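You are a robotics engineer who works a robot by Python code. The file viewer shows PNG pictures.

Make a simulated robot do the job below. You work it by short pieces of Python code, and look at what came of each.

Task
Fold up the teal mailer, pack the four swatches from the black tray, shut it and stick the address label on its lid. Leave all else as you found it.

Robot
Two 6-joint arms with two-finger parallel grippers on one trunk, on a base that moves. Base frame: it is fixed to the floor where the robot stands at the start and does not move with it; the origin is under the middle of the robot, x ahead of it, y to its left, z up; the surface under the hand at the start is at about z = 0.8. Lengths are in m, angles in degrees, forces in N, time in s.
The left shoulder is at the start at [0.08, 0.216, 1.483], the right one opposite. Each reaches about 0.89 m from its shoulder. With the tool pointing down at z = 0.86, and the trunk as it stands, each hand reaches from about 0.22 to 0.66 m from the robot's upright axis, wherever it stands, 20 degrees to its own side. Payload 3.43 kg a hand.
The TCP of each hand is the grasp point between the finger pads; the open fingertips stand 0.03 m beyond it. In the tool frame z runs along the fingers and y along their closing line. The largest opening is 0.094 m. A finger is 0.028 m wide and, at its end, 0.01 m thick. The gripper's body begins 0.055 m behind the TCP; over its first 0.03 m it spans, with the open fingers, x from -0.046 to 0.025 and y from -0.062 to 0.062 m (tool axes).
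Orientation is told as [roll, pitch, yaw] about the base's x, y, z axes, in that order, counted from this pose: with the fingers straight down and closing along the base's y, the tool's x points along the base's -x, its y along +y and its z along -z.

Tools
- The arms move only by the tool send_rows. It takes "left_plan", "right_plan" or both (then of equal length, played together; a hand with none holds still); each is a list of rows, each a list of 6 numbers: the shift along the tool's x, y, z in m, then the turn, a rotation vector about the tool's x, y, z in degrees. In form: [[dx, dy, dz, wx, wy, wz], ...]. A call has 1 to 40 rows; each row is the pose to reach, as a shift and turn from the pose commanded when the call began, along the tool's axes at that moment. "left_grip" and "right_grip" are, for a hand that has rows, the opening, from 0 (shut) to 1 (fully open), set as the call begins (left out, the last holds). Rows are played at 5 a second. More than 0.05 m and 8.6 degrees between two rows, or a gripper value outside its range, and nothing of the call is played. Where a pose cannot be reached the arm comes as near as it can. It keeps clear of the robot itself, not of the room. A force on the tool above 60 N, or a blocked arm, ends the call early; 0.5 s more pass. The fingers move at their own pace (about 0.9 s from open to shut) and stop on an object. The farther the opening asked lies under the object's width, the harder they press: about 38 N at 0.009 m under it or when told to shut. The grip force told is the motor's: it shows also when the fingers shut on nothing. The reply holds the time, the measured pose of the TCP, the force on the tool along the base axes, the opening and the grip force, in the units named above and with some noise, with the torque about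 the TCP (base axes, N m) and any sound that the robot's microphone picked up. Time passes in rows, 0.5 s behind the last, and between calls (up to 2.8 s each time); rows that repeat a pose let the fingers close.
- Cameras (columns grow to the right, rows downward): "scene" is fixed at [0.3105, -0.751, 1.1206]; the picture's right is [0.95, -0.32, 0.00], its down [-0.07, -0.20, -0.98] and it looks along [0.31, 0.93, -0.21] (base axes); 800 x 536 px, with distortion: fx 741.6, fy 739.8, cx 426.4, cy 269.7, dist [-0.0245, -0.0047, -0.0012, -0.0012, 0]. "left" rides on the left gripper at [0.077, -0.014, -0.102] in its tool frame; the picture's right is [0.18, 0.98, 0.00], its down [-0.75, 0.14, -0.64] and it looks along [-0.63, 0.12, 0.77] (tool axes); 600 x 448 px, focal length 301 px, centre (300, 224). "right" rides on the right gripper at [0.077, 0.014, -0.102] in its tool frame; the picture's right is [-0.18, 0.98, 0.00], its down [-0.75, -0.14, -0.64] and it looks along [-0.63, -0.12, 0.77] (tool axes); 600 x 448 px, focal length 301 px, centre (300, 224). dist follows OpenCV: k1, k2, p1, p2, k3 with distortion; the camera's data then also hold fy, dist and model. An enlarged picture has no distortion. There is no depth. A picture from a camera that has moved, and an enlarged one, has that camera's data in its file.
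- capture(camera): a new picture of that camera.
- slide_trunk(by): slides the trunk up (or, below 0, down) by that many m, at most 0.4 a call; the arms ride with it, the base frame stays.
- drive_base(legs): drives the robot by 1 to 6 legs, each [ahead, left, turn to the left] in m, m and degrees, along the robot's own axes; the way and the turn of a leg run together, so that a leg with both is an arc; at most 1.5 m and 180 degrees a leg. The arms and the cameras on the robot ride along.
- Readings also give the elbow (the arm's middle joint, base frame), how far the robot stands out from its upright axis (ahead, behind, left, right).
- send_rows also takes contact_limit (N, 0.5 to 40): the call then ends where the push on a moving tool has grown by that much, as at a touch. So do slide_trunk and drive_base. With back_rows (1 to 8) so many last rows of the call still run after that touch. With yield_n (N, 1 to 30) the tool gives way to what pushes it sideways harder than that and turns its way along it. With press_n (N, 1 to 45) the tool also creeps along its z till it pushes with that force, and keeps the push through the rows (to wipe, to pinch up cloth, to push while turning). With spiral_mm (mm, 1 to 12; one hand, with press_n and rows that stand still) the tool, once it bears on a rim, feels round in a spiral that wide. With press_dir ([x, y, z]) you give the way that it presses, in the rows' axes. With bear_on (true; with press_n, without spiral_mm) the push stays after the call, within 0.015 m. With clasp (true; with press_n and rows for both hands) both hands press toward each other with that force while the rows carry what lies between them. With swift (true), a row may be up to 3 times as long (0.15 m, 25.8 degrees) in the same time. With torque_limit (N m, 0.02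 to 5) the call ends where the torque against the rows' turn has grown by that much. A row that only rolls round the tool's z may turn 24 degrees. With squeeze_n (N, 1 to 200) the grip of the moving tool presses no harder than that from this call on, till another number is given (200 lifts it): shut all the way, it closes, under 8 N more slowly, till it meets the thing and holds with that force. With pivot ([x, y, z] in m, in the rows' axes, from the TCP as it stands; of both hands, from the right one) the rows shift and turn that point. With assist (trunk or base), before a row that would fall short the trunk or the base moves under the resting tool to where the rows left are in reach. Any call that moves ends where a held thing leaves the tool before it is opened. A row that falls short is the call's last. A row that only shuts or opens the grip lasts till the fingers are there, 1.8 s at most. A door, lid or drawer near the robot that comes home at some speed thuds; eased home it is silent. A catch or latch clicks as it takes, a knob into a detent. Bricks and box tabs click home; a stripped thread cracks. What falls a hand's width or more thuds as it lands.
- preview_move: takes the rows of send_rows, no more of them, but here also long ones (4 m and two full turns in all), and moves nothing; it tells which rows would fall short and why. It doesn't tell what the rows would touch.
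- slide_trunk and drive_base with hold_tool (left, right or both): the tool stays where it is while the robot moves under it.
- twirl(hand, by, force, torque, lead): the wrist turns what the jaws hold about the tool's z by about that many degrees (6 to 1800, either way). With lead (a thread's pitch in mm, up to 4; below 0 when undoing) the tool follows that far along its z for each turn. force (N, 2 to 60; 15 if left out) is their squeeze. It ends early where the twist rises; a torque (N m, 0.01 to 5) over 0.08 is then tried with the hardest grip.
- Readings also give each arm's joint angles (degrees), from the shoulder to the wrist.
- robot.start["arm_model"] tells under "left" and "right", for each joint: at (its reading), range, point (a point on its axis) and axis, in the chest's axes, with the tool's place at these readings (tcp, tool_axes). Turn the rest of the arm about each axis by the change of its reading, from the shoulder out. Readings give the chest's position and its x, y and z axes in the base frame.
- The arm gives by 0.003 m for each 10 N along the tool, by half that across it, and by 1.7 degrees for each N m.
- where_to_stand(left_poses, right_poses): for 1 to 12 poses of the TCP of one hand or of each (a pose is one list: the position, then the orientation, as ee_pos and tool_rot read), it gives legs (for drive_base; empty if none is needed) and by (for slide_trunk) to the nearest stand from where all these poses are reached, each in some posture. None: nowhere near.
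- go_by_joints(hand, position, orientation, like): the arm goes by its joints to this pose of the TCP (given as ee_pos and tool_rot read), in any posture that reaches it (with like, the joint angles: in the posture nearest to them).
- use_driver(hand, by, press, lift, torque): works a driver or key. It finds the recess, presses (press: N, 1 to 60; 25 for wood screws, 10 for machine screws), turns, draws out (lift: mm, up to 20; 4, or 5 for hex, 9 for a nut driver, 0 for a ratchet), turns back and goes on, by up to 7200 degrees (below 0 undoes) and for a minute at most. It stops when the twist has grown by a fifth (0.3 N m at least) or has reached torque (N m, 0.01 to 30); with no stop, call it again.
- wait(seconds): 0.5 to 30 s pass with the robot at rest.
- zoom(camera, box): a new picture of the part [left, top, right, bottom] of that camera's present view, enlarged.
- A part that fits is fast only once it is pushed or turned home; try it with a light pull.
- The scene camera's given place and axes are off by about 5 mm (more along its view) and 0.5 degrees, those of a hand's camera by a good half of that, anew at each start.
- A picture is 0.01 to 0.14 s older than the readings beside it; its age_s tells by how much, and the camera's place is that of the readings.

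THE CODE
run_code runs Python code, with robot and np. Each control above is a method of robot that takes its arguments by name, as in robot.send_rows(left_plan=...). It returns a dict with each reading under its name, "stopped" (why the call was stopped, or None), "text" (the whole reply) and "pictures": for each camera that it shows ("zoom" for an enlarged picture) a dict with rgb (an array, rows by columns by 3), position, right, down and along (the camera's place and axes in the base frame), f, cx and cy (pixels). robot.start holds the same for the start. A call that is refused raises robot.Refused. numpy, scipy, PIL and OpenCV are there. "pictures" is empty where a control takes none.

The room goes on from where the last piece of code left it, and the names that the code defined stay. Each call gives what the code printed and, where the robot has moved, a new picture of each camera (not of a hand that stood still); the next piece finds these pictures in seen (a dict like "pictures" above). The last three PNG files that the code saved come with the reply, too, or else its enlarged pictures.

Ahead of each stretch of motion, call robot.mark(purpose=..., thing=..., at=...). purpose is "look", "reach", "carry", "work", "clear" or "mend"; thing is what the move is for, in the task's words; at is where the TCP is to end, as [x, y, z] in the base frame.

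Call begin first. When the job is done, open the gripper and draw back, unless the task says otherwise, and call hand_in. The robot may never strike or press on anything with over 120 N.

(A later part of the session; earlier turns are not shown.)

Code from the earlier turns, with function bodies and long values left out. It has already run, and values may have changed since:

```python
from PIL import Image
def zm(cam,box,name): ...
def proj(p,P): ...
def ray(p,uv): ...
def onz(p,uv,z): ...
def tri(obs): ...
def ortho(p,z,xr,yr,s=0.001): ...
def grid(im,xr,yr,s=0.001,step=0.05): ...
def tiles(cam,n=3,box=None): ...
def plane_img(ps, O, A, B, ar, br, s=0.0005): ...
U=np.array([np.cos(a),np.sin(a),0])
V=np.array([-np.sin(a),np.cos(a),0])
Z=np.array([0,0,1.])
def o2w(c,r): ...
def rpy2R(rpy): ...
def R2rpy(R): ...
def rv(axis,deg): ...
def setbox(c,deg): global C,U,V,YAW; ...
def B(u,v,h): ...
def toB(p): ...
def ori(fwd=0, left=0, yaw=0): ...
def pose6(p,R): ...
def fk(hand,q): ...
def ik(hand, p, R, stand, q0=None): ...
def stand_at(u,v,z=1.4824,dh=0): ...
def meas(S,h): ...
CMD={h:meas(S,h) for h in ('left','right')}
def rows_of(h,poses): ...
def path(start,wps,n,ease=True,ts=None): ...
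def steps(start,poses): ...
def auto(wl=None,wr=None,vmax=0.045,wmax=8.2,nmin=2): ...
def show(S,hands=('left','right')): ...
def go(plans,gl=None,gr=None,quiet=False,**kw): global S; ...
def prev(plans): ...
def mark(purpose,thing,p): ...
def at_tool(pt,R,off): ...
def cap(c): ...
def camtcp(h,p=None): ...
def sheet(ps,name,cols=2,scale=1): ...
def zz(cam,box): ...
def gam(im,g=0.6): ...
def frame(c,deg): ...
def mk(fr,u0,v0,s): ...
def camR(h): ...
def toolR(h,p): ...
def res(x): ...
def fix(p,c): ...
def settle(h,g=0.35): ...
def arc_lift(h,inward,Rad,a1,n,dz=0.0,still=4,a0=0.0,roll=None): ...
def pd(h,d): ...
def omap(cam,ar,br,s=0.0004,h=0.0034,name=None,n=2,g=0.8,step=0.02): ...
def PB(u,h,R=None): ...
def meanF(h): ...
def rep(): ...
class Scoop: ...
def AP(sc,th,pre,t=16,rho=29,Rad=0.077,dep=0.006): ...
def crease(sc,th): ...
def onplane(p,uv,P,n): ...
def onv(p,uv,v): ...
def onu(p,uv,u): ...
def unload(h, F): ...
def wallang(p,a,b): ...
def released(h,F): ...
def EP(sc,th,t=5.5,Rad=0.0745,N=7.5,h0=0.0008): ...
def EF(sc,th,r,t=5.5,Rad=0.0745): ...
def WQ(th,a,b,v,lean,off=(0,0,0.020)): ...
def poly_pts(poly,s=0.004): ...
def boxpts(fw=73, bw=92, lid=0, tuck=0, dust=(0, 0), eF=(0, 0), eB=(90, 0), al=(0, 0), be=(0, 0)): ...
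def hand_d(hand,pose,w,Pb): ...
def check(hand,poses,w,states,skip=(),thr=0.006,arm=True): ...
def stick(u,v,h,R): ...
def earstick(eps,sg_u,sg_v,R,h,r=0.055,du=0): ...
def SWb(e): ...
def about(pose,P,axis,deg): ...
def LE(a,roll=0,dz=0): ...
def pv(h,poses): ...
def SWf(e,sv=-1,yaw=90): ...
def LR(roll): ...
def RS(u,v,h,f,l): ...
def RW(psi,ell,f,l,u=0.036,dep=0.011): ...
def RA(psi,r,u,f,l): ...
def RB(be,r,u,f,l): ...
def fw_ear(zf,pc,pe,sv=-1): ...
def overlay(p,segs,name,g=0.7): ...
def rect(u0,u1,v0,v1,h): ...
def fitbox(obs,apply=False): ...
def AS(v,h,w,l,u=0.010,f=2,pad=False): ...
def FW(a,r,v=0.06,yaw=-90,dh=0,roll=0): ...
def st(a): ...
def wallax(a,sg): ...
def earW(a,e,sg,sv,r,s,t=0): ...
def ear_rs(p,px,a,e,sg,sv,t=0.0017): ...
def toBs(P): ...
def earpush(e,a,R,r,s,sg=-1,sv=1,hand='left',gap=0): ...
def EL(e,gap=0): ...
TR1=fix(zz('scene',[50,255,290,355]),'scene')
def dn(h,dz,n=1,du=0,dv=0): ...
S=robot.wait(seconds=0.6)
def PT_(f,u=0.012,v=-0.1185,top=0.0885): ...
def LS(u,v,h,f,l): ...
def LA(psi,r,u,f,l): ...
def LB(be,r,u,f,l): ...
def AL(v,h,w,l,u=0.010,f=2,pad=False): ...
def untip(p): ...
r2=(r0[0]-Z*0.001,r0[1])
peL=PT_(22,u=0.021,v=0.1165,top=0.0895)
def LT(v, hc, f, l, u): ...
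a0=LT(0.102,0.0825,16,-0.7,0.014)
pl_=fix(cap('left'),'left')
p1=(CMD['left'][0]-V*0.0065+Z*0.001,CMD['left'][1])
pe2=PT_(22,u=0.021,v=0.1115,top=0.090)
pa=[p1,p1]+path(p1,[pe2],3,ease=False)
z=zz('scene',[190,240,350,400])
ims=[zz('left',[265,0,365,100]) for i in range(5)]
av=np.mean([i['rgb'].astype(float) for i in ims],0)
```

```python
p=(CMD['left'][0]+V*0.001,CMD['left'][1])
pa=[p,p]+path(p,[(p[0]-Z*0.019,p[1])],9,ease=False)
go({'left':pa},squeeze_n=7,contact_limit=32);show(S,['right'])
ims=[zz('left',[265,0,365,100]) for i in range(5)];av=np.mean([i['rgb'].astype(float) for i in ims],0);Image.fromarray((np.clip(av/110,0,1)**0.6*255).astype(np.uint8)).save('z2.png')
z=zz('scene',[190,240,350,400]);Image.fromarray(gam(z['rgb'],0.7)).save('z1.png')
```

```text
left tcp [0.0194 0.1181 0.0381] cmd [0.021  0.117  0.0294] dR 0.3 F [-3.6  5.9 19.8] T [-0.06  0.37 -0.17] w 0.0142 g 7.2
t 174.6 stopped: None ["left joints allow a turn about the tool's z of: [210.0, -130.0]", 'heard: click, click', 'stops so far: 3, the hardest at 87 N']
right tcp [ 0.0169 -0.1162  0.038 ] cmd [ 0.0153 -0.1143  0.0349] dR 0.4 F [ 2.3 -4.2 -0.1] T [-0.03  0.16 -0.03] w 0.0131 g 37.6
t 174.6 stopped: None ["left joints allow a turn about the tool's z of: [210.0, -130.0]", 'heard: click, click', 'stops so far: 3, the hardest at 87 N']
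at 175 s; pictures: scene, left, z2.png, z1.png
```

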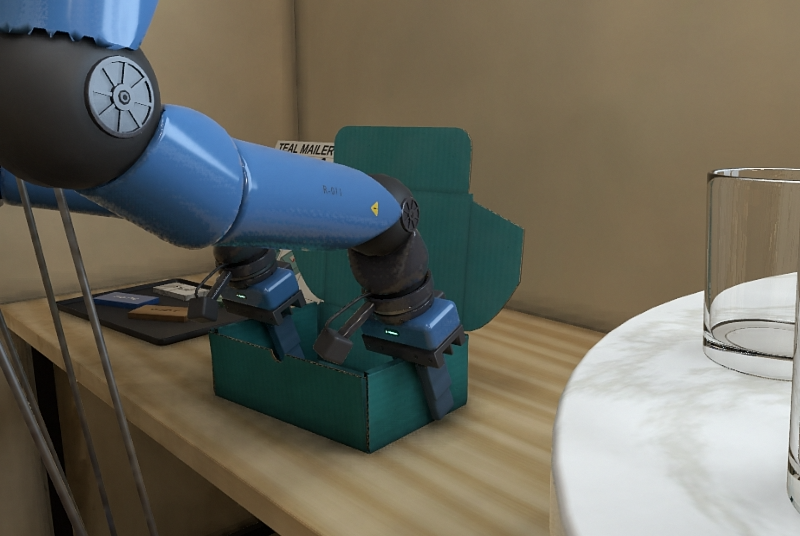

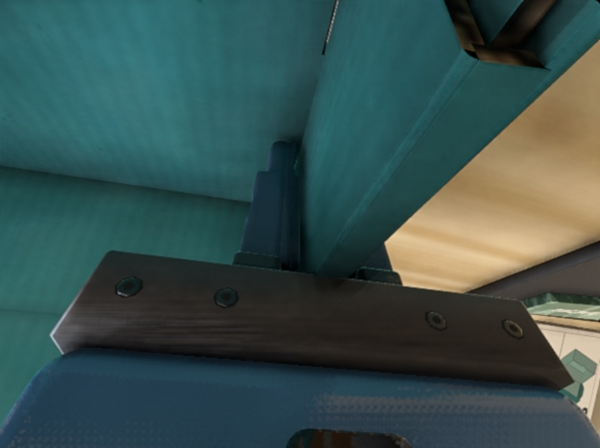

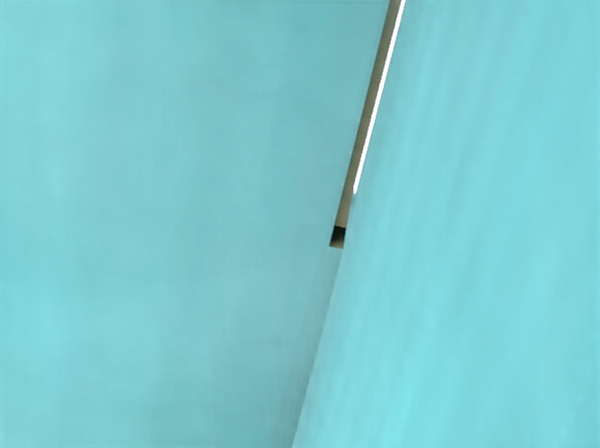

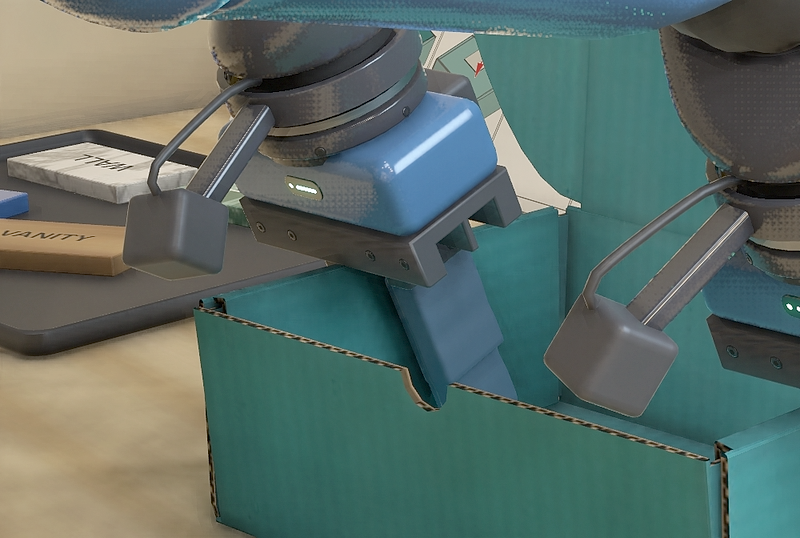

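```python
TR2=fix(zz('scene',[85,275,205,330]),'scene');Image.fromarray(gam(TR2['rgb'],0.8)).save('z1.png')
SWP={'VANITY':[(261,293),(322,267),(504,279),(448,306)],'NICHE':[(499,243),(577,222),(706,249),(632,268)],'WALL':[(345,208),(425,193),(533,218),(455,235)],'FLOOR':[(135,247),(208,224),(366,243),(294,265)]}
for k,q in SWP.items():
    for h in (0.815,):
        P=np.array([onz(TR1,p,h) for p in q]);print(k,P.mean(0).round(3),toB(P.mean(0)),np.linalg.norm(P-np.roll(P,1,0),axis=1).round(3),np.degrees(np.arctan2(*(P-np.roll(P,1,0))[:,1::-1].T)).round(0))
print(np.linalg.norm(onz(TR1,(448,306),0.815)-TR1['position'])*19/TR1['f'])
lidz=fix(zz('scene',[325,115,535,340]),'scene');Image.fromarray(gam(lidz['rgb'],0.7)).save('z2.png')
```

```text
VANITY [0.279 0.443 0.815] [0.0719 0.455  0.015 ] [0.098 0.049 0.099 0.049] [ 148.   58.  -32. -122.]
NICHE [0.384 0.491 0.815] [0.1858 0.438  0.015 ] [0.094 0.053 0.099 0.047] [ 129.   40.  -54. -146.]
WALL [0.306 0.591 0.815] [0.1748 0.5642 0.015 ] [0.099 0.048 0.097 0.047] [ 124.   30.  -56. -147.]
FLOOR [0.214 0.55  0.815] [0.0758 0.5799 0.015 ] [0.101 0.052 0.106 0.048] [ 140.   53.  -41. -133.]
0.009245806352367561
at 175 s; pictures: z1.png, z2.png
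```

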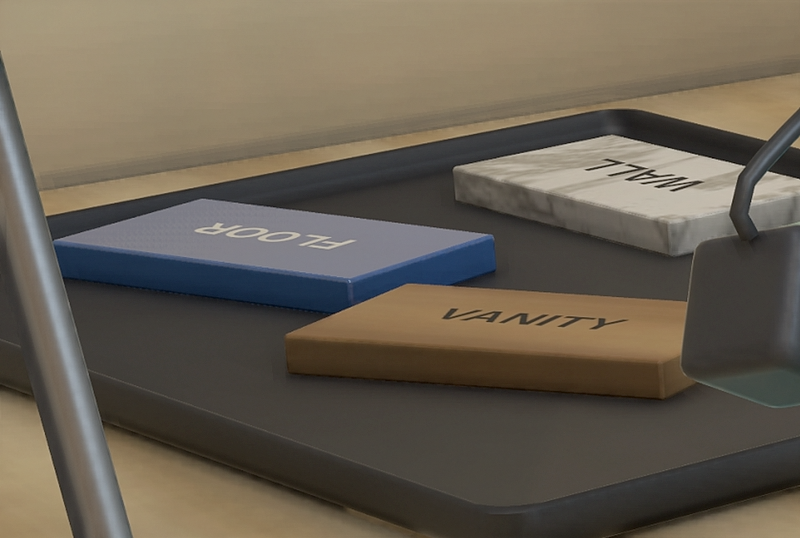

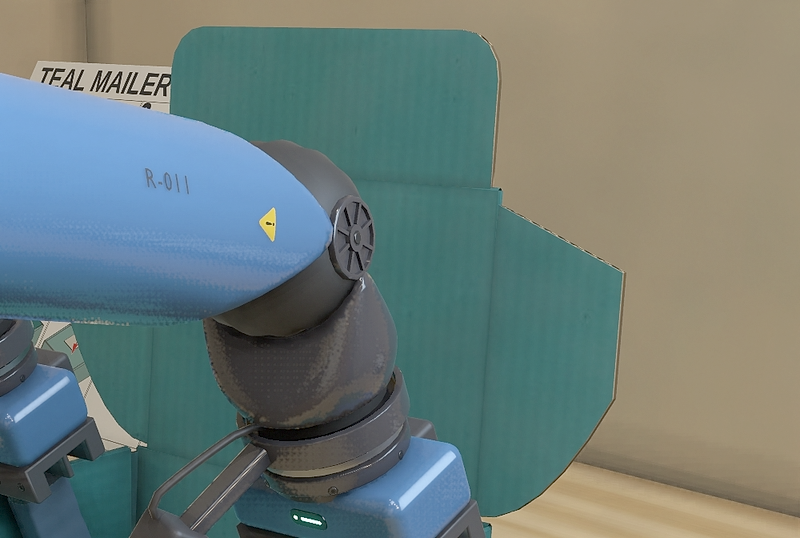

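```python
SW={}
for k,q in SWP.items():
    P=np.array([onz(TR1,p,0.8135) for p in q]);d=(P[0]-P[3])+(P[1]-P[2]);SW[k]=(P.mean(0),np.degrees(np.arctan2(d[1],d[0])))
def GP(k,z,lean=0):
    c,a=SW[k];return (np.array([c[0],c[1],z]),ori(0,0,a-YAW))
for k in SW:
    g=GP(k,0.836);print(k,SW[k][0].round(3),round(SW[k][1]),robot.preview_move(left_plan=rows_of('left',[GP(k,0.95),g]))['text'][:400])
zf=fix(z,'scene')
# lid plane
for a in (86,87.5,89):
    d,n=wallax(a,1);O=B(0.079,0,0.0025)+0.0017*n
    def sd(px): q=onplane(lidz,px,O,n)-O;return (round(q@d-0.077,4),round(q@V,4))
    print(a,[sd(p) for p in [(499,189),(501,206),(622,272),(613,397),(578,460),(530,505),(497,517),(482,516),(483,524),(492,189),(497,70),(460,31),(210,27),(171,65)]])
```

```text
VANITY [0.279 0.449 0.814] 148 every row is in reach
NICHE [0.384 0.497 0.814] 127 every row is in reach
WALL [0.306 0.597 0.814] 124 left hand would fall short: row 2 (row 2: the arm is stretched; short by 0.016 m and 0.0 degrees; the last pose is in reach with the trunk moved by -0.15 m; with assist the robot looks for a place from which the rows are in reach)
FLOOR [0.214 0.557 0.814] 139 every row is in reach
86 [(np.float64(0.1559), np.float64(-0.116)), (np.float64(0.1484), np.float64(-0.1176)), (np.float64(0.1249), np.float64(-0.182)), (np.float64(0.0706), np.float64(-0.1814)), (np.float64(0.0402), np.float64(-0.1657)), (np.float64(0.0156), np.float64(-0.1419)), (np.float64(0.0068), np.float64(-0.1243)), (np.float64(0.0057), np.float64(-0.116)), (np.float64(0.0021), np.float64(-0.1167)), (np.float64(0.1557), np.float64(-0.1122)), (np.float64(0.2084), np.float64(-0.1116)), (np.float64(0.2252), np.float64(-0.0902)), (np.float64(0.2253), np.float64(0.0658)), (np.float64(0.2057), np.float64(0.0929))]
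87.5 [(np.float64(0.1564), np.float64(-0.1202)), (np.float64(0.149), np.float64(-0.1216)), (np.float64(0.1256), np.float64(-0.1851)), (np.float64(0.0714), np.float64(-0.1837)), (np.float64(0.041), np.float64(-0.1676)), (np.float64(0.0163), np.float64(-0.1435)), (np.float64(0.0075), np.float64(-0.1258)), (np.float64(0.0064), np.float64(-0.1175)), (np.float64(0.0028), np.float64(-0.1182)), (np.float64(0.1562), np.float64(-0.1164)), (np.float64(0.2084), np.float64(-0.1168)), (np.float64(0.225), np.float64(-0.096)), (np.float64(0.225), np.float64(0.0581)), (np.float64(0.2057), np.float64(0.0854))]
89 [(np.float64(0.1571), np.float64(-0.1245)), (np.float64(0.1497), np.float64(-0.1257)), (np.float64(0.1265), np.float64(-0.1883)), (np.float64(0.0724), np.float64(-0.1861)), (np.float64(0.0419), np.float64(-0.1695)), (np.float64(0.0172), np.float64(-0.1451)), (np.float64(0.0083), np.float64(-0.1273)), (np.float64(0.0072), np.float64(-0.119)), (np.float64(0.0035), np.float64(-0.1197)), (np.float64(0.1568), np.float64(-0.1207)), (np.float64(0.2086), np.float64(-0.122)), (np.float64(0.225), np.float64(-0.1018)), (np.float64(0.2251), np.float64(0.0504)), (np.float64(0.206), np.float64(0.0779))]
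at 175 s; pictures: scene
```

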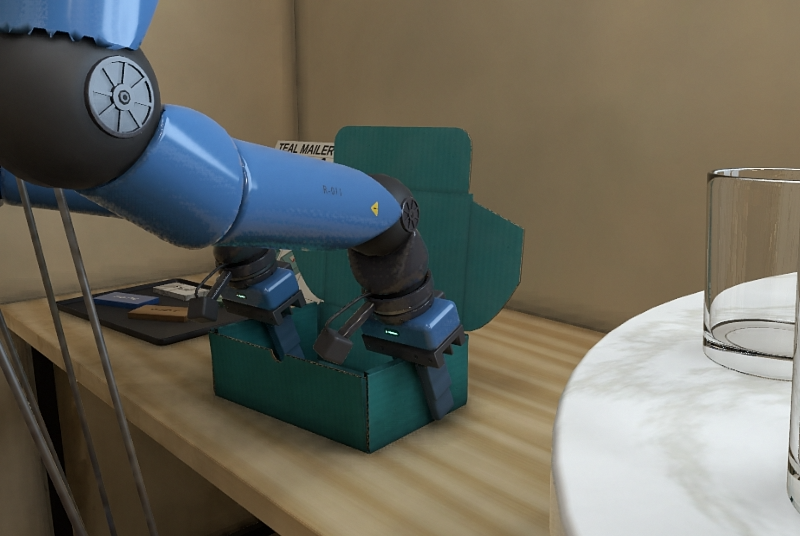

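```python
released('left',20);CMD['left']=(meas(S,'left')[0]+Z*0.000,CMD['left'][1]);CMD['right']=(meas(S,'right')[0],CMD['right'][1])
```

```text
at 175 s; pictures: none, as the robot has not moved
```

```python
CMD['left']=pa[-1];CMD['right']=r2;print(toB(CMD['left'][0]),toB(CMD['right'][0]))
pL,RL=CMD['left'];pR,RR=CMD['right']
l0=(pL+Z*0.009,RL);r0=(pR+Z*0.003,RR)
hv=GP('VANITY',0.94)
wl=[(l0[0]+Z*0.045-U*0.012,RL),(B(0.0,0.135,0.135),ori(17,0,3)),(B(0.005,0.26,0.155),ori(8,0,45)),hv]
wr=[(r0[0]+Z*0.045-U*0.012,RR),(B(0.0,-0.125,0.135),ori(19,0,0)),(B(0.02,-0.21,0.21),ori(15,0,0))]
pl=path(l0,wl,18);pr=path(r0,wr,12);pr+=[pr[-1]]*6
pl=[l0,l0]+pl;pr=[r0,r0]+pr
print(steps(CMD['left'],pl),steps(CMD['right'],pr))
r=robot.preview_move(left_plan=rows_of('left',pl),right_plan=rows_of('right',pr))['text'];print(r)
BX=dict(fw=86,bw=85,eF=(90,90),eB=(90,90),al=(90,90),be=(179,179))
check('left',pl[3:],0.075,BX,thr=0.006);check('right',pr[3:],0.032,BX,thr=0.004)
```

```text
[0.021  0.117  0.0294] [ 0.0153 -0.1143  0.0349]
(np.float64(0.0400456722660551), np.float64(9.309174748478807)) (np.float64(0.022679960803680458), np.float64(1.2360097201297489))
every row is in reach
at 175 s; pictures: scene
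```

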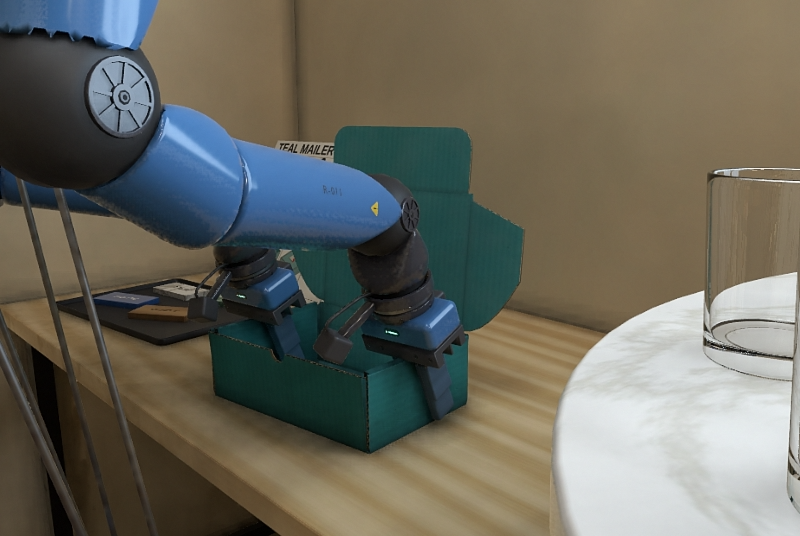

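```python
pl=[l0]*3+path(l0,wl,21);pr=[r0]*3+path(r0,wr,12);pr+=[pr[-1]]*(len(pl)-len(pr))
print(steps(CMD['left'],pl))
mark('reach','VANITY swatch',hv[0])
go({'left':pl,'right':pr},gl=0.076,gr=0.032,squeeze_n=200)
```

```text
(np.float64(0.032967218789118374), np.float64(7.999525077447628))
left tcp [0.0751 0.4612 0.1431] cmd [0.075 0.46  0.14 ] dR 0.2 F [ 0.   0.2 -1.9] T [-0.03 -0.04 -0.02] w 0.0757 g 0.1
right tcp [ 0.0216 -0.2101  0.2136] cmd [ 0.02 -0.21  0.21] dR 0.2 F [-0.8  0.3  0. ] T [-0.01  0.01  0.  ] w 0.0319 g 0.0
t 179.7 stopped: None ["left joints allow a turn about the tool's z of: [260.0, -80.0]", "right joints allow a turn about the tool's z of: [180.0, -160.0]", 'stops so far: 3, the hardest at 87 N']
at 180 s; pictures: scene, right, left
```

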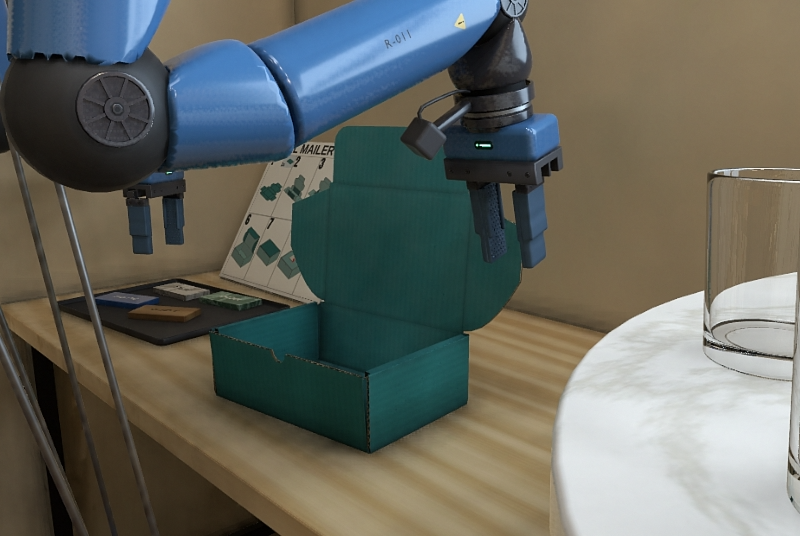

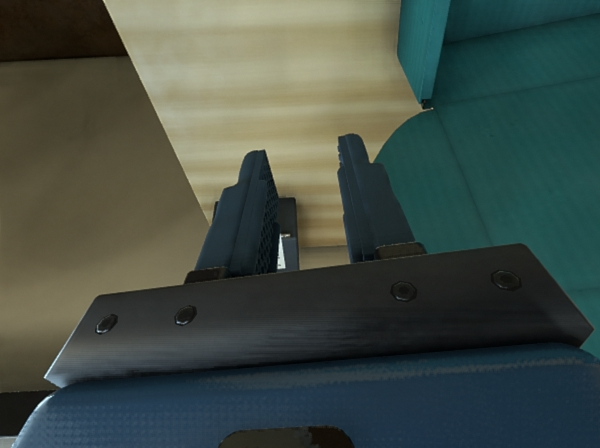

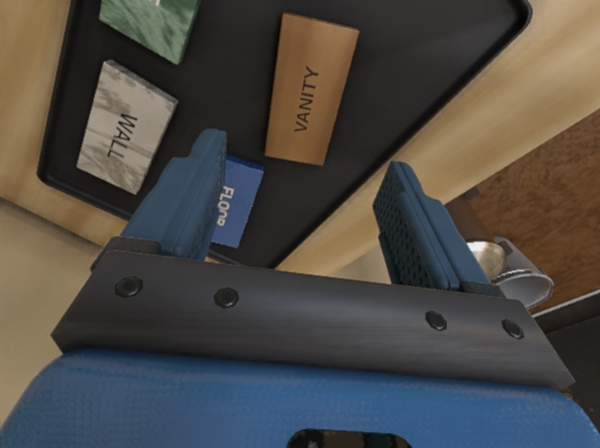

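```python
za=fix(zz('left',[60,0,380,260]),'left');Image.fromarray(gam(za['rgb'],0.8)).save('z1.png')
TR3=fix(zz('scene',[85,272,270,332]),'scene');Image.fromarray(gam(TR3['rgb'],0.8)).save('z2.png')
zc=fix(zz('scene',[195,290,485,460]),'scene');Image.fromarray(gam(zc['rgb'],0.7)).save('z3.png')
LAB2=fix(zz('right',[240,180,360,280]),'right');RC=fix(cap('right'),'right')
```

```text
at 180 s; pictures: z1.png, z2.png, z3.png
```

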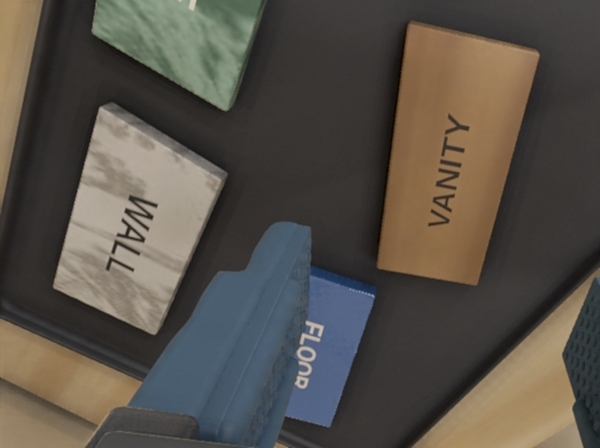

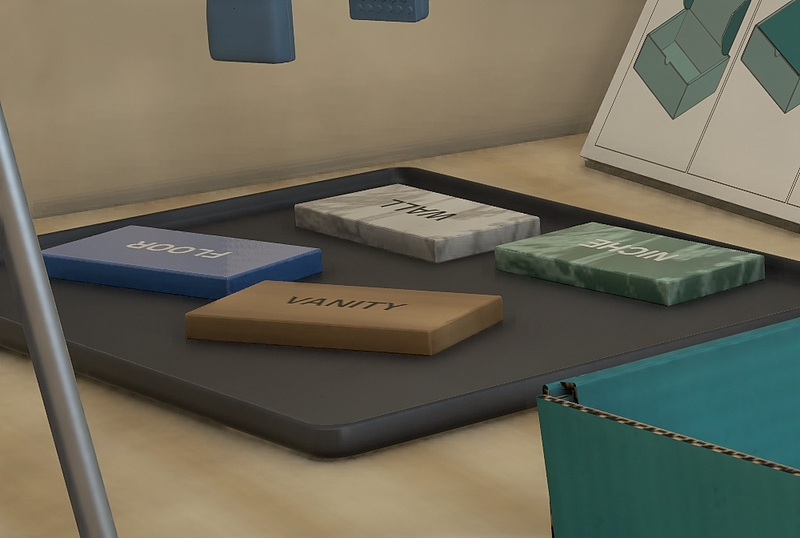

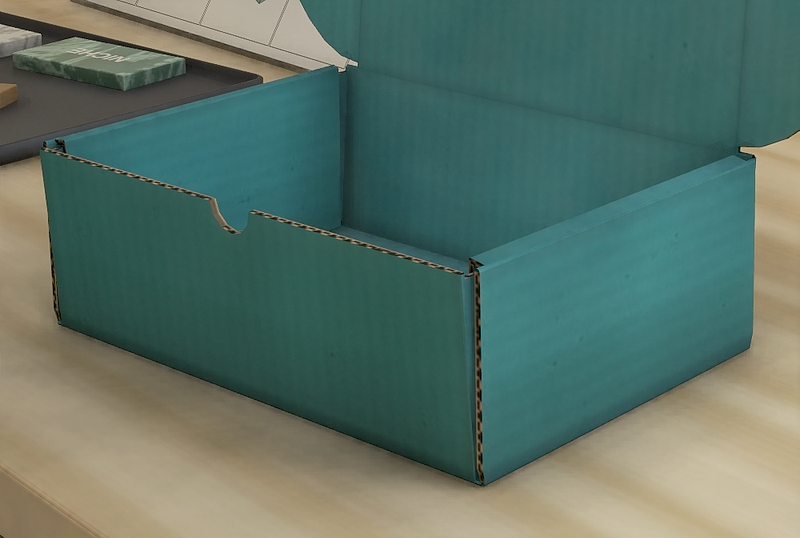

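```python
cor={'VANITY':[((478,285),(186,316)),((377,269),(262,280)),((408,25),(502,296)),((539,54),(431,332))],
'WALL':[((155,334),(294,205)),((52,287),(393,184)),((100,107),(540,217)),((223,177),(437,241))],
'NICHE':[((229,111),(495,246)),((92,34),(602,221))],
'FLOOR':[((330,426),(40,252)),((375,296),(228,275))]}
for k,q in cor.items():
    print(k)
    for a,b in q:
        X,r=tri([(za,a),(TR3,b)]);print('  ',X.round(4),np.round(r[0],4),onz(za,a,0.8135).round(4))
print('thick',np.linalg.norm(onz(TR3,(431,332),0.8135)-TR3['position'])*23/TR3['f'])
obs=[(zc,(482,486),(-0.08,-0.1210,0.0005)),(zc,(750,347),(0.08,-0.1219,0.002)),(zc,(60,324),(-0.08,0.120,0.0005)),(zc,(341,226),(0.0773,0.112,0.0034)),(zc,(754,159),(0.08,-0.1219,0.080)),(RC,(420,104),(0.08,-0.1219,0.081))]
fitbox(obs)
```

```text
VANITY
   [0.2243 0.4526 0.813 ] 0.0001 [0.2247 0.4525 0.8135]
   [0.2497 0.4956 0.8133] 0.001 [0.2509 0.4954 0.8135]
   [0.3346 0.4424 0.8135] 0.0005 [0.3351 0.4424 0.8135]
   [0.3086 0.4003 0.8132] 0.0004 [0.3091 0.4003 0.8135]
WALL
   [0.2583 0.6231 0.8131] 0.0008 [0.2593 0.6224 0.8135]
   [0.2987 0.6519 0.8127] 0.0019 [0.3008 0.6505 0.8135]
   [0.3543 0.5668 0.8137] 0.0007 [0.3549 0.5669 0.8135]
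   [0.3137 0.5383 0.8135] 0.0008 [0.3145 0.5382 0.8135]
NICHE
   [0.3347 0.5199 0.8142] 0.0004 [0.3351 0.5201 0.8135]
   [0.376  0.5513 0.8137] 0.0012 [0.3747 0.5514 0.8135]
FLOOR
   [0.165  0.5689 0.814 ] 0.0002 [0.1643 0.5693 0.8135]
   [0.2373 0.5027 0.8146] 0.0008 [0.2376 0.5029 0.8135]
thick 0.008646165512520825
du,dv,dyaw [ 0.003   0.0014 -0.0291] res mm [1.  0.6 1.9 1.6 1.1 1.8]
at 180 s; pictures: none, as the robot has not moved
```

```python
fitbox(obs,True)
SW={'VANITY':(np.array([0.2797,0.4477,0.8135]),148.3),'WALL':(np.array([0.3068,0.5946,0.8135]),123.2),'NICHE':(np.array([0.3859,0.4963,0.8135]),127.9),'FLOOR':(np.array([0.2179,0.5545,0.8135]),137.7)}
pl_=fix(cap('left'),'left')
for px in [(70,0),(55,85),(40,172),(78,0),(50,168),(245,268),(525,15)]: print(px,toB(onz(pl_,px,0.813)),toB(onz(pl_,px,0.805)))
for k,(c,a) in SW.items():
    n=np.array([np.sin(np.radians(a)),-np.cos(np.radians(a)),0]);print(k,toB(c),[toB(c+s*0.043*n)[:2] for s in (1,-1)])
omap('left',(-0.04,0.28),(0.30,0.68),s=0.0005,h=0.0135)
```

```text
du,dv,dyaw [ 0.003   0.0014 -0.0291] res mm [1.  0.6 1.9 1.6 1.1 1.8]
[0.468  0.0251 0.8   ] 32.91677109920726
(70, 0) [0.2247 0.4925 0.013 ] [0.2284 0.4958 0.005 ]
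(55, 85) [0.2246 0.5528 0.013 ] [0.2283 0.5582 0.005 ]
(40, 172) [0.2241 0.6407 0.013 ] [0.2278 0.6492 0.005 ]
(78, 0) [0.2208 0.4896 0.013 ] [0.2243 0.4928 0.005 ]
(50, 168) [0.2176 0.6311 0.013 ] [0.2211 0.6393 0.005 ]
(245, 268) [0.0176 0.6472 0.013 ] [0.0141 0.6559 0.005 ]
(525, 15) [-0.0083  0.334   0.013 ] [-0.0128  0.3318  0.005 ]
VANITY [0.0716 0.4571 0.0135] [array([0.1104, 0.4755]), array([0.0327, 0.4387])]
WALL [0.1741 0.5657 0.0135] [array([0.2171, 0.5659]), array([0.1311, 0.5655])]
NICHE [0.1871 0.4402 0.0135] [array([0.23  , 0.4439]), array([0.1443, 0.4364])]
FLOOR [0.0777 0.5803 0.0135] [array([0.1193, 0.5913]), array([0.0361, 0.5694])]
at 180 s; pictures: o_left.png
```

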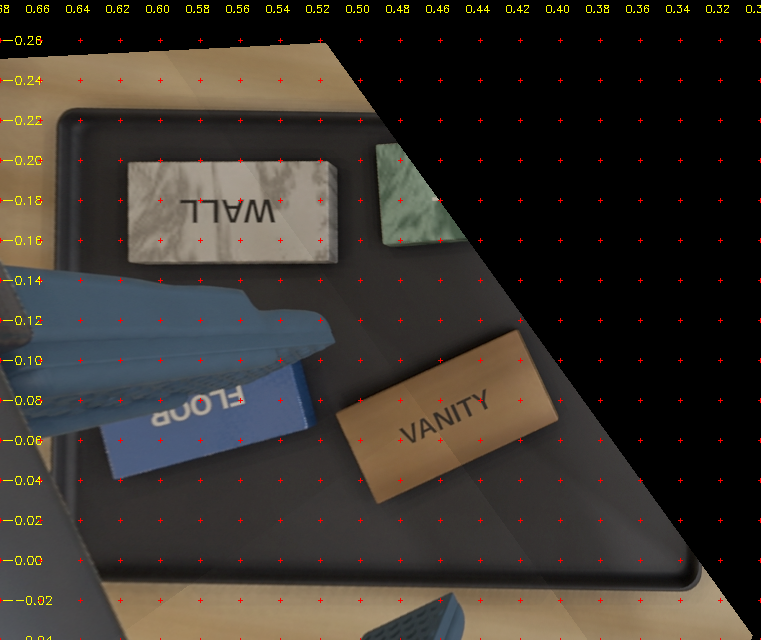

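```python
print(settle('left',0.8),settle('right',0.8))
g=GP('VANITY',0.8365)
pl=path(CMD['left'],[GP('VANITY',0.88),g],5)
mark('reach','VANITY swatch',g[0])
go({'left':pl},gl=0.068)
print(toB(camtcp('left')))
if abs(S['left_force'][2])<8:
    go({'left':[g]},gl=0.03,squeeze_n=20)
```

```text
[0.0724 0.4591 0.1427] [ 0.0189 -0.2107  0.2134]
left tcp [0.072  0.4555 0.038 ] cmd [0.0716 0.4571 0.0365] dR 0.6 F [ 0.3 -0.2  0.5] T [ 0.   -0.04  0.02] w 0.068 g 0.1
t 181.2 stopped: None ["left joints allow a turn about the tool's z of: [260.0, -80.0]", 'stops so far: 3, the hardest at 87 N']
[0.0727 0.4553 0.0367]
left tcp [0.0715 0.4561 0.0378] cmd [0.0716 0.4571 0.0365] dR 0.6 F [-0.6  0.   0.3] T [-0.01  0.02 -0.02] w 0.0492 g 18.2
t 182.5 stopped: None ['left_mean force: [-0.19, 0.05, 0.18]', 'right_mean force: [-0.12, -0.09, 0.07]', "left joints allow a turn about the tool's z of: [260.0, -80.0]", 'stops so far: 3, the hardest at 87 N']
at 183 s; pictures: scene, left
```

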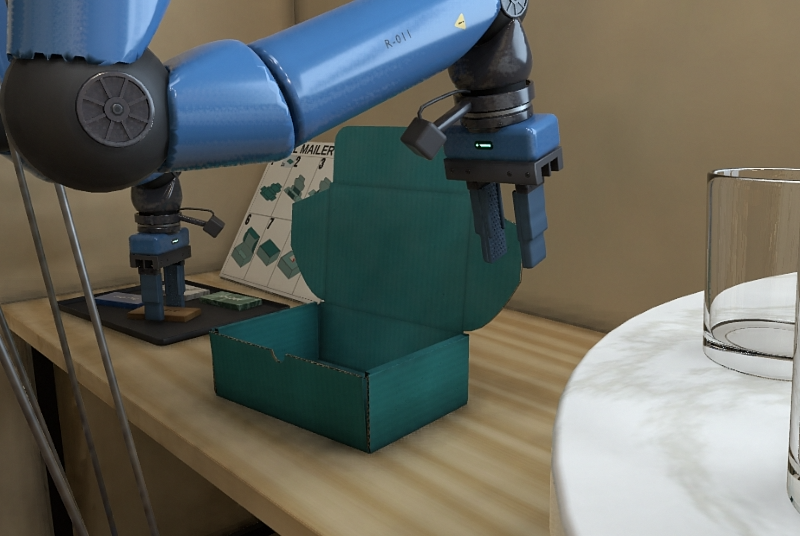

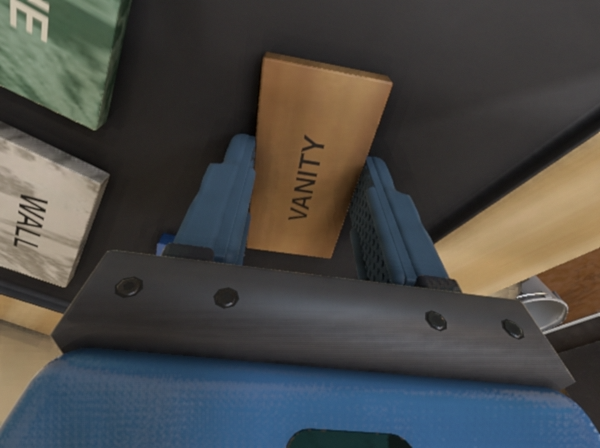

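```python
def carry(k,v,layer,f=0,u=0.012,dz=0):
    p,R=CMD['left'];yw=SW[k][1]-YAW
    e=(B(u,v,0.0034+0.032+0.0006+0.009*layer+dz),ori(f,0,0))
    b=toB(p)
    wl=[(p+Z*0.035,R),(B(b[0]*0.6,b[1]*0.72,0.135),ori(f*0.5,0,yw*0.72)),(B(0.004,0.16,0.15),ori(f,0,yw*0.22)),(B(u-0.004,v+0.035,0.125),ori(f,0,0)),(e[0]+Z*0.03,e[1]),e]
    return auto(wl=wl,vmax=0.046,wmax=8.3)['left']
pl=carry('VANITY',-0.04,0);r=pv('left',pl);print(r,len(pl),[toB(p[0]).round(3) for p in pl])
check('left',pl,0.05,BX,thr=0.008)
```

```text
ok 23 [array([0.072, 0.457, 0.059]), array([0.071, 0.457, 0.076]), array([0.07 , 0.448, 0.09 ]), array([0.065, 0.429, 0.104]), array([0.059, 0.401, 0.117]), array([0.052, 0.367, 0.127]), array([0.044, 0.336, 0.134]), array([0.039, 0.311, 0.138]), array([0.033, 0.29 , 0.141]), array([0.028, 0.269, 0.144]), array([0.022, 0.249, 0.146]), array([0.017, 0.228, 0.148]), array([0.012, 0.206, 0.149]), array([0.007, 0.181, 0.15 ]), array([0.003, 0.152, 0.15 ]), array([0.002, 0.111, 0.147]), array([0.003, 0.066, 0.142]), array([0.006, 0.026, 0.134]), array([ 0.008, -0.003,  0.126]), array([ 0.01 , -0.024,  0.107]), array([ 0.012, -0.038,  0.079]), array([ 0.012, -0.04 ,  0.056]), array([ 0.012, -0.04 ,  0.036])]
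22 [ 0.012 -0.04   0.036] ['f+1-base 4', 'f-1-base 4']
at 183 s; pictures: scene
```

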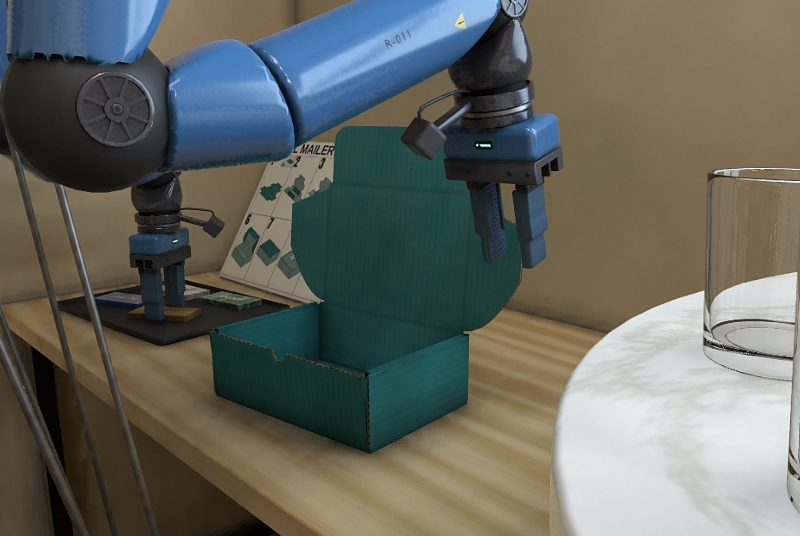

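```python
def soft(pl):
    e=pl[-1];return pl[:-1]+[(e[0]+Z*0.009,e[1]),(e[0]+Z*0.003,e[1]),e]
pl=soft(pl)
mark('carry','VANITY swatch',pl[-1][0])
go({'left':pl});print(toB(camtcp('left')))
```

```text
left tcp [ 0.0139 -0.041   0.0362] cmd [ 0.012 -0.04   0.036] dR 0.3 F [-0.3 -0.5  6.1] T [-0.16 -0.01 -0.01] w 0.0492 g 18.1
t 187.8 stopped: None ["left joints allow a turn about the tool's z of: [220.0, -120.0]", 'stops so far: 3, the hardest at 87 N']
[ 0.0124 -0.0407  0.0367]
at 188 s; pictures: scene, left
```

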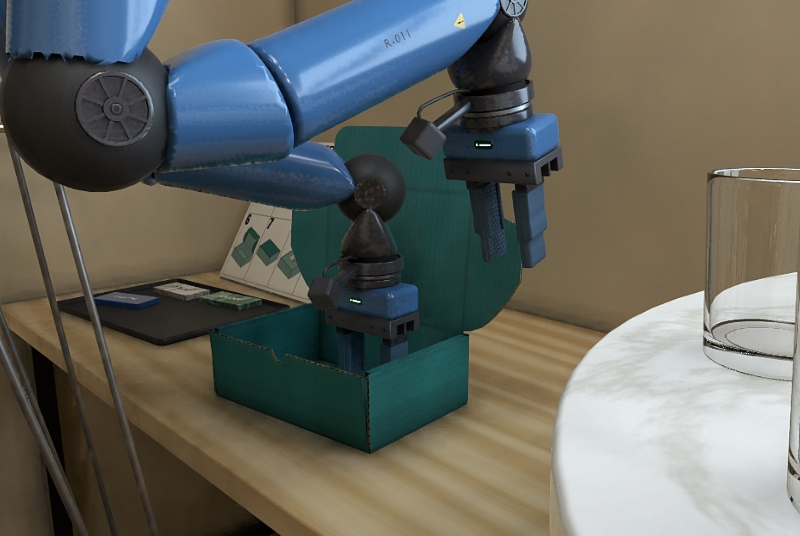

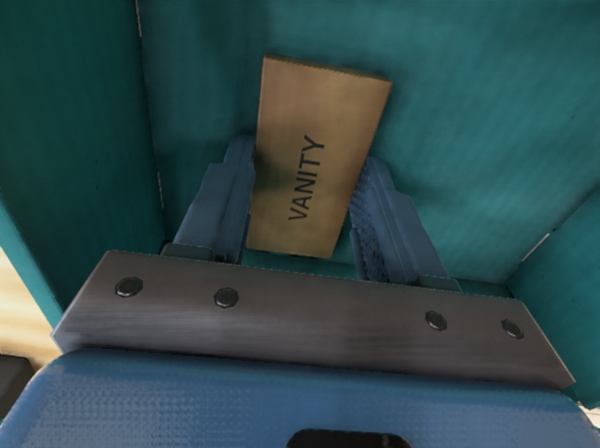

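```python
def reach(k,g):
    p,R=CMD['left'];b=toB(p);yw=SW[k][1]-YAW;t=toB(g[0]);f=np.degrees(np.arcsin(R[:,2]@U))
    wl=[(p+Z*0.035,R),(B(0.008,b[1]+0.03,0.122),ori(f*0.7,0,2)),(B(0.004,0.17,0.145),ori(f*0.3,0,yw*0.25)),(B(t[0]*0.55,0.34+0.3*(t[1]-0.44),0.135),ori(0,0,yw*0.72)),(g[0]+Z*0.045,g[1]),g]
    pl=auto(wl=wl,vmax=0.047,wmax=8.3)['left']
    return [CMD['left']]*2+pl[:-1]+[(g[0]+Z*0.005,g[1]),g]
g=GP('FLOOR',0.8365);pl=reach('FLOOR',g);r=pv('left',pl);print(r,len(pl),steps(CMD['left'],pl))
check('left',pl[3:],0.066,BX,thr=0.008)
if r=='ok':
    mark('reach','FLOOR swatch',g[0])
    go({'left':pl},gl=0.066);print(toB(camtcp('left')))
```

```text
ok 28 (np.float64(0.045450499307052576), np.float64(7.20828222705993))
left tcp [0.0779 0.5813 0.0392] cmd [0.0777 0.5803 0.0365] dR 0.4 F [-0.8 -0.8  0.1] T [-0.01  0.02  0.01] w 0.0661 g 0.1
t 194.7 stopped: None ["left joints allow a turn about the tool's z of: [230.0, -100.0]", 'stops so far: 3, the hardest at 87 N']
[0.0776 0.5809 0.0378]
at 195 s; pictures: scene, left
```

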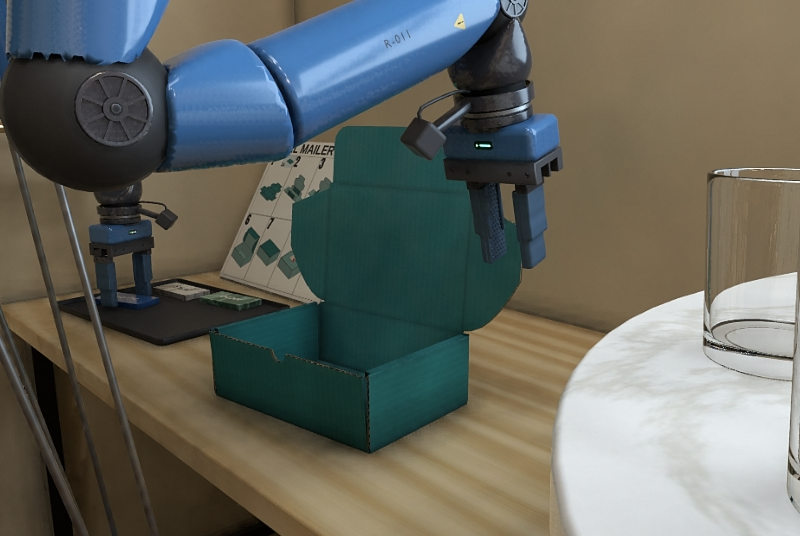

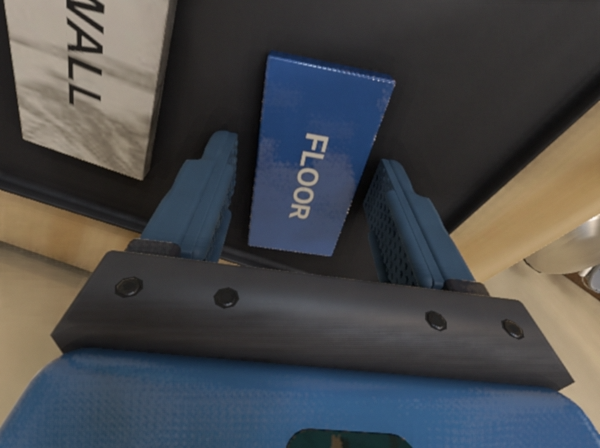

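```python
g2=(g[0]-Z*0.001,g[1])
go({'left':[g2]*6},gl=0.03,squeeze_n=20)
if 0.046<S['left_gripper_width']<0.052 and S['left_grasp_force']>12:
    pl=soft(carry('FLOOR',0.04,0,dz=0.0015));r=pv('left',pl);print(r,len(pl))
    check('left',pl[:-3],0.05,BX,thr=0.008)
    if r=='ok':
        mark('carry','FLOOR swatch',pl[-1][0])
        go({'left':pl})
```

```text
left tcp [0.0783 0.5805 0.0379] cmd [0.0777 0.5803 0.0355] dR 0.4 F [ 0.  -0.1  1.3] T [-0.01 -0.02 -0.02] w 0.0495 g 18.4
t 195.9 stopped: None ['left_mean force: [-0.12, 0.06, 0.4]', 'right_mean force: [-0.09, 0.11, 0.13]', "left joints allow a turn about the tool's z of: [230.0, -100.0]", 'stops so far: 3, the hardest at 87 N']
ok 24
left tcp [0.0122 0.0384 0.0359] cmd [0.012  0.04   0.0375] dR 0.3 F [-0.5  1.9  7.3] T [-0.15 -0.02  0.02] w 0.0495 g 18.0
t 200.9 stopped: None ["left joints allow a turn about the tool's z of: [210.0, -130.0]", 'stops so far: 3, the hardest at 87 N']
at 201 s; pictures: scene, left
```

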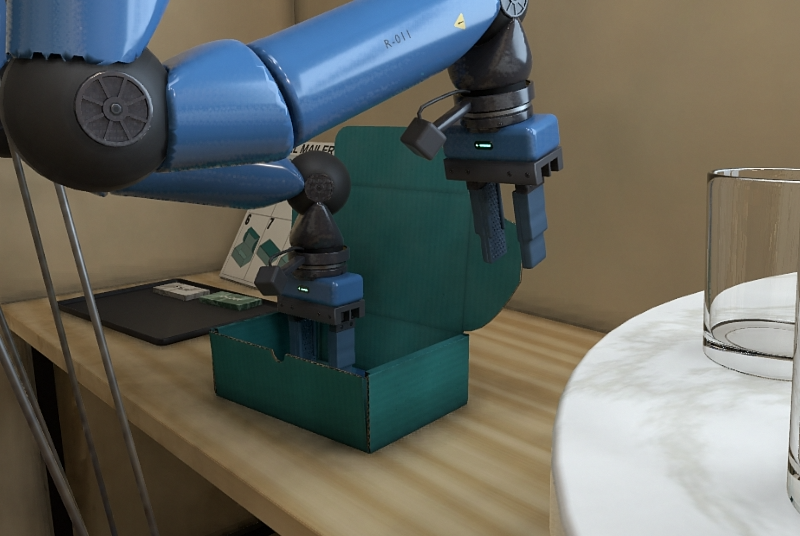

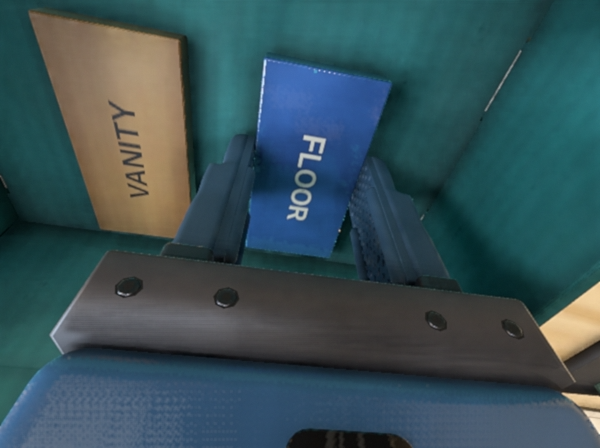

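```python
def reach(k,g,top=False):
    p,R=CMD['left'];b=toB(p);yw=SW[k][1]-YAW;t=toB(g[0]);f=np.degrees(np.arcsin(R[:,2]@U))
    wl=[(p+Z*0.035,R),(B(0.008,b[1]+0.025,0.125),ori(f*0.7,0,2)),(B(0.004,0.17,0.145),ori(f*0.3,0,yw*0.25)),(B(t[0]*0.35,0.32+0.3*(t[1]-0.44),0.135),ori(0,0,yw*0.72)),(g[0]+Z*0.055,g[1])]
    if top: return [CMD['left']]*2+auto(wl=wl,vmax=0.047,wmax=8.3)['left']
    pl=auto(wl=wl+[g],vmax=0.047,wmax=8.3)['left']
    return [CMD['left']]*2+pl[:-1]+[(g[0]+Z*0.005,g[1]),g]
g=GP('NICHE',0.8365);pl=reach('NICHE',g,True);r=pv('left',pl);print(r,len(pl),steps(CMD['left'],pl))
check('left',pl[3:],0.066,BX,thr=0.008)
print('card corner',toB(np.array([0.555,0.345,0.8])))
for px in [(583,160),(800,232)]: print(toB(onz(TR3,px,0.8)))
```

```text
ok 20 (np.float64(0.03908584056924466), np.float64(8.028286217937046))
card corner [0.2469 0.2213 0.    ]
[0.3123 0.6446 0.    ]
[0.2835 0.4571 0.    ]
at 201 s; pictures: scene
```

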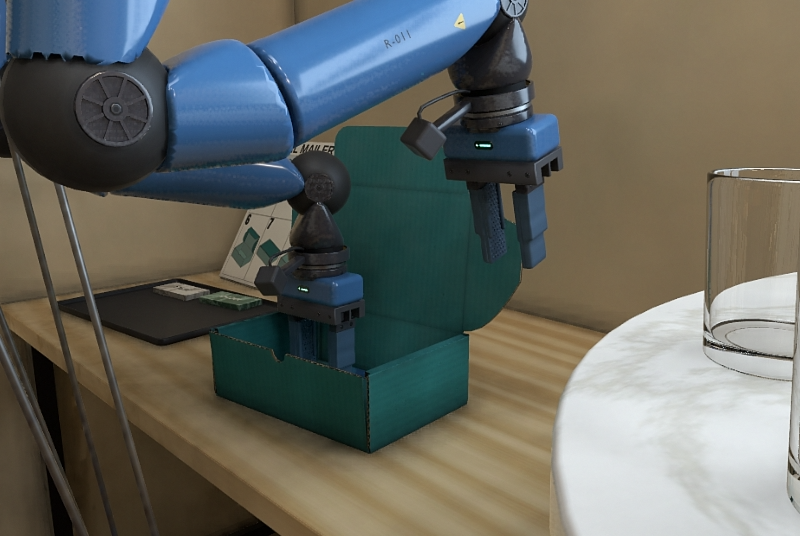

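```python
mark('reach','NICHE swatch',g[0])
go({'left':pl},gl=0.066);print(settle('left',0.8))
ims=[zz('left',[180,0,420,180]) for i in range(3)];za=fix(ims[0],'left');av=np.mean([i['rgb'].astype(float) for i in ims],0);Image.fromarray(gam(av.astype(np.uint8),0.5)).save('z1.png')
omap('left',(0.13,0.26),(0.33,0.56),s=0.00025,h=0.0135,g=0.5,step=0.01)
```

```text
left tcp [0.1846 0.4407 0.0904] cmd [0.1871 0.4402 0.0915] dR 0.7 F [-0.2  0.7  0. ] T [-0.01 -0.02  0.  ] w 0.0664 g 0.0
t 206.8 stopped: None ["left joints allow a turn about the tool's z of: [240.0, -90.0]", 'stops so far: 3, the hardest at 87 N']
[0.1849 0.4399 0.0909]
at 207 s; pictures: scene, left, z1.png, o_left.png
```

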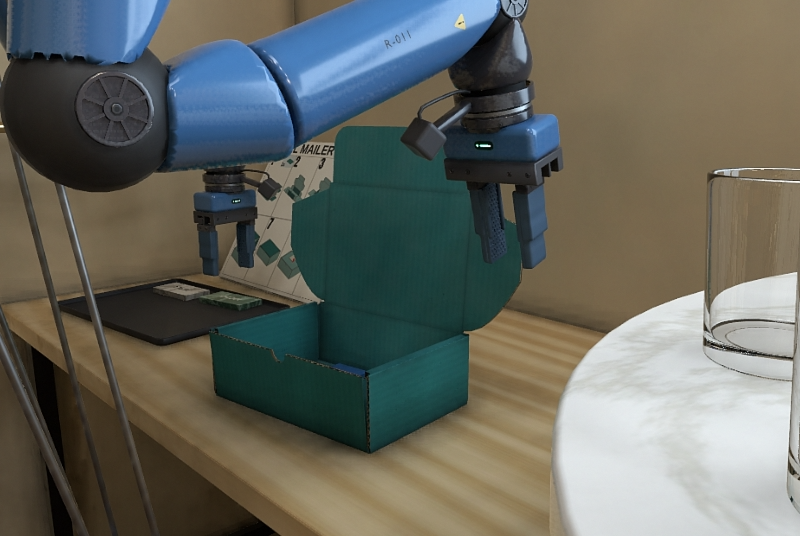

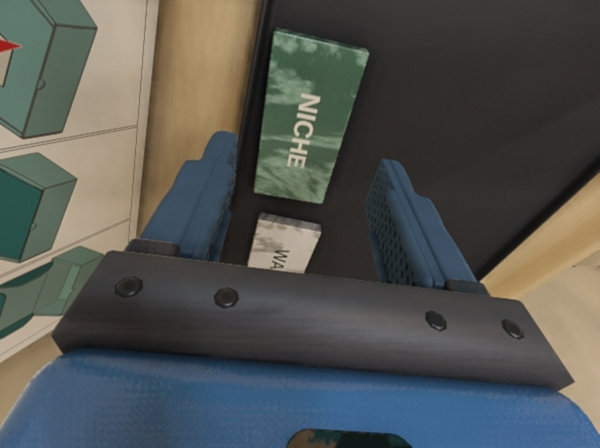

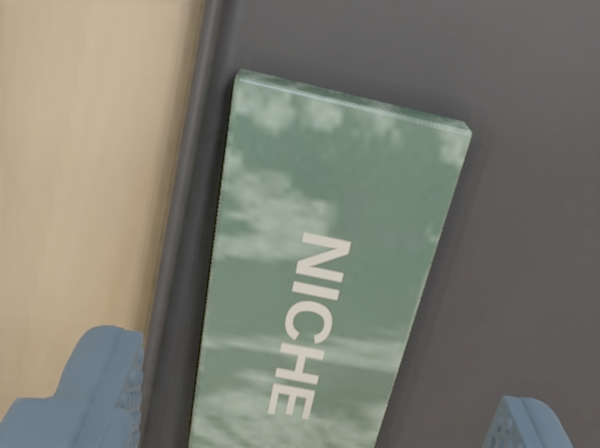

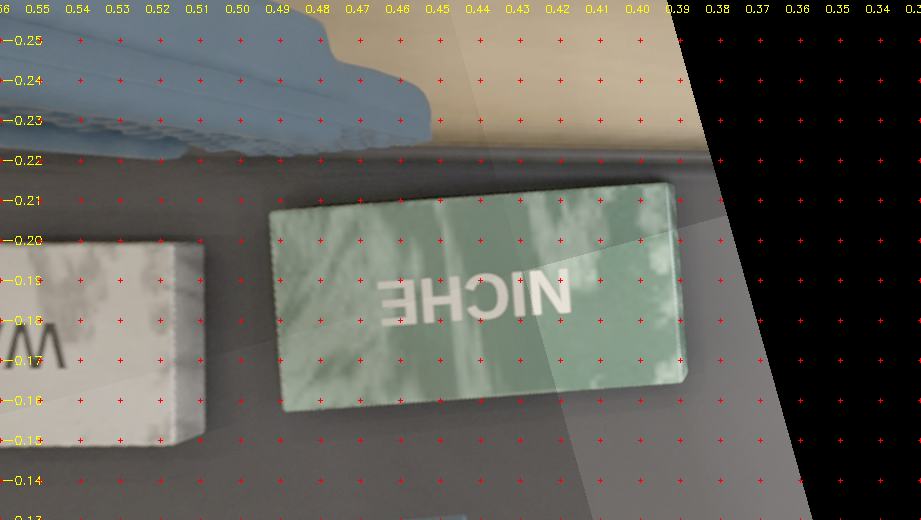

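```python
SW['NICHE']=(B(0.1859,0.4409,0.0135),127.0)
zs=fix(zz('scene',[235,290,295,330]),'scene');Image.fromarray(gam(zs['rgb'],0.6)).save('z1.png')
c,a=SW['NICHE'];nn=np.array([np.sin(np.radians(a)),-np.cos(np.radians(a)),0])
def NP(du,tip): g=GP('NICHE',0.8+tip+0.03);return (g[0]+nn*du,g[1])
pl=path(CMD['left'],[NP(-0.0035,0.04),NP(-0.0045,0.0165)],5)+[NP(-0.0045,t) for t in (0.015,0.0138,0.0126,0.0114,0.0102,0.009,0.008)]
mark('reach','NICHE swatch',pl[-1][0])
go({'left':pl[:5]},quiet=True)
go({'left':pl[5:]},contact_limit=3);print(toB(camtcp('left')))
z=zz('scene',[195,270,275,324]);Image.fromarray(gam(z['rgb'],0.6)).save('z2.png')
```

```text
left tcp [0.1825 0.4419 0.041 ] cmd [0.1825 0.4419 0.041 ] dR 0.0 F [-0.3  0.2  0.7] T [ 0.01 -0.06  0.  ] w 0.0664 g 0.0
t 210.0 stopped: stopped in row 7 (left hand): the force on the tool changed by as much as was asked; the commanded pose now lies on the row's line, as far along as the tool got ["left joints allow a turn about the tool's z of: [240.0, -90.0]", 'stops so far: 3, the hardest at 87 N', "stopped in row 7 (left hand): the force on the tool changed by as much as was asked; the commanded pose now lies on the row's line, as far along as the tool got"]
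[0.1848 0.4406 0.0416]
at 210 s; pictures: scene, left, z1.png, z2.png
```

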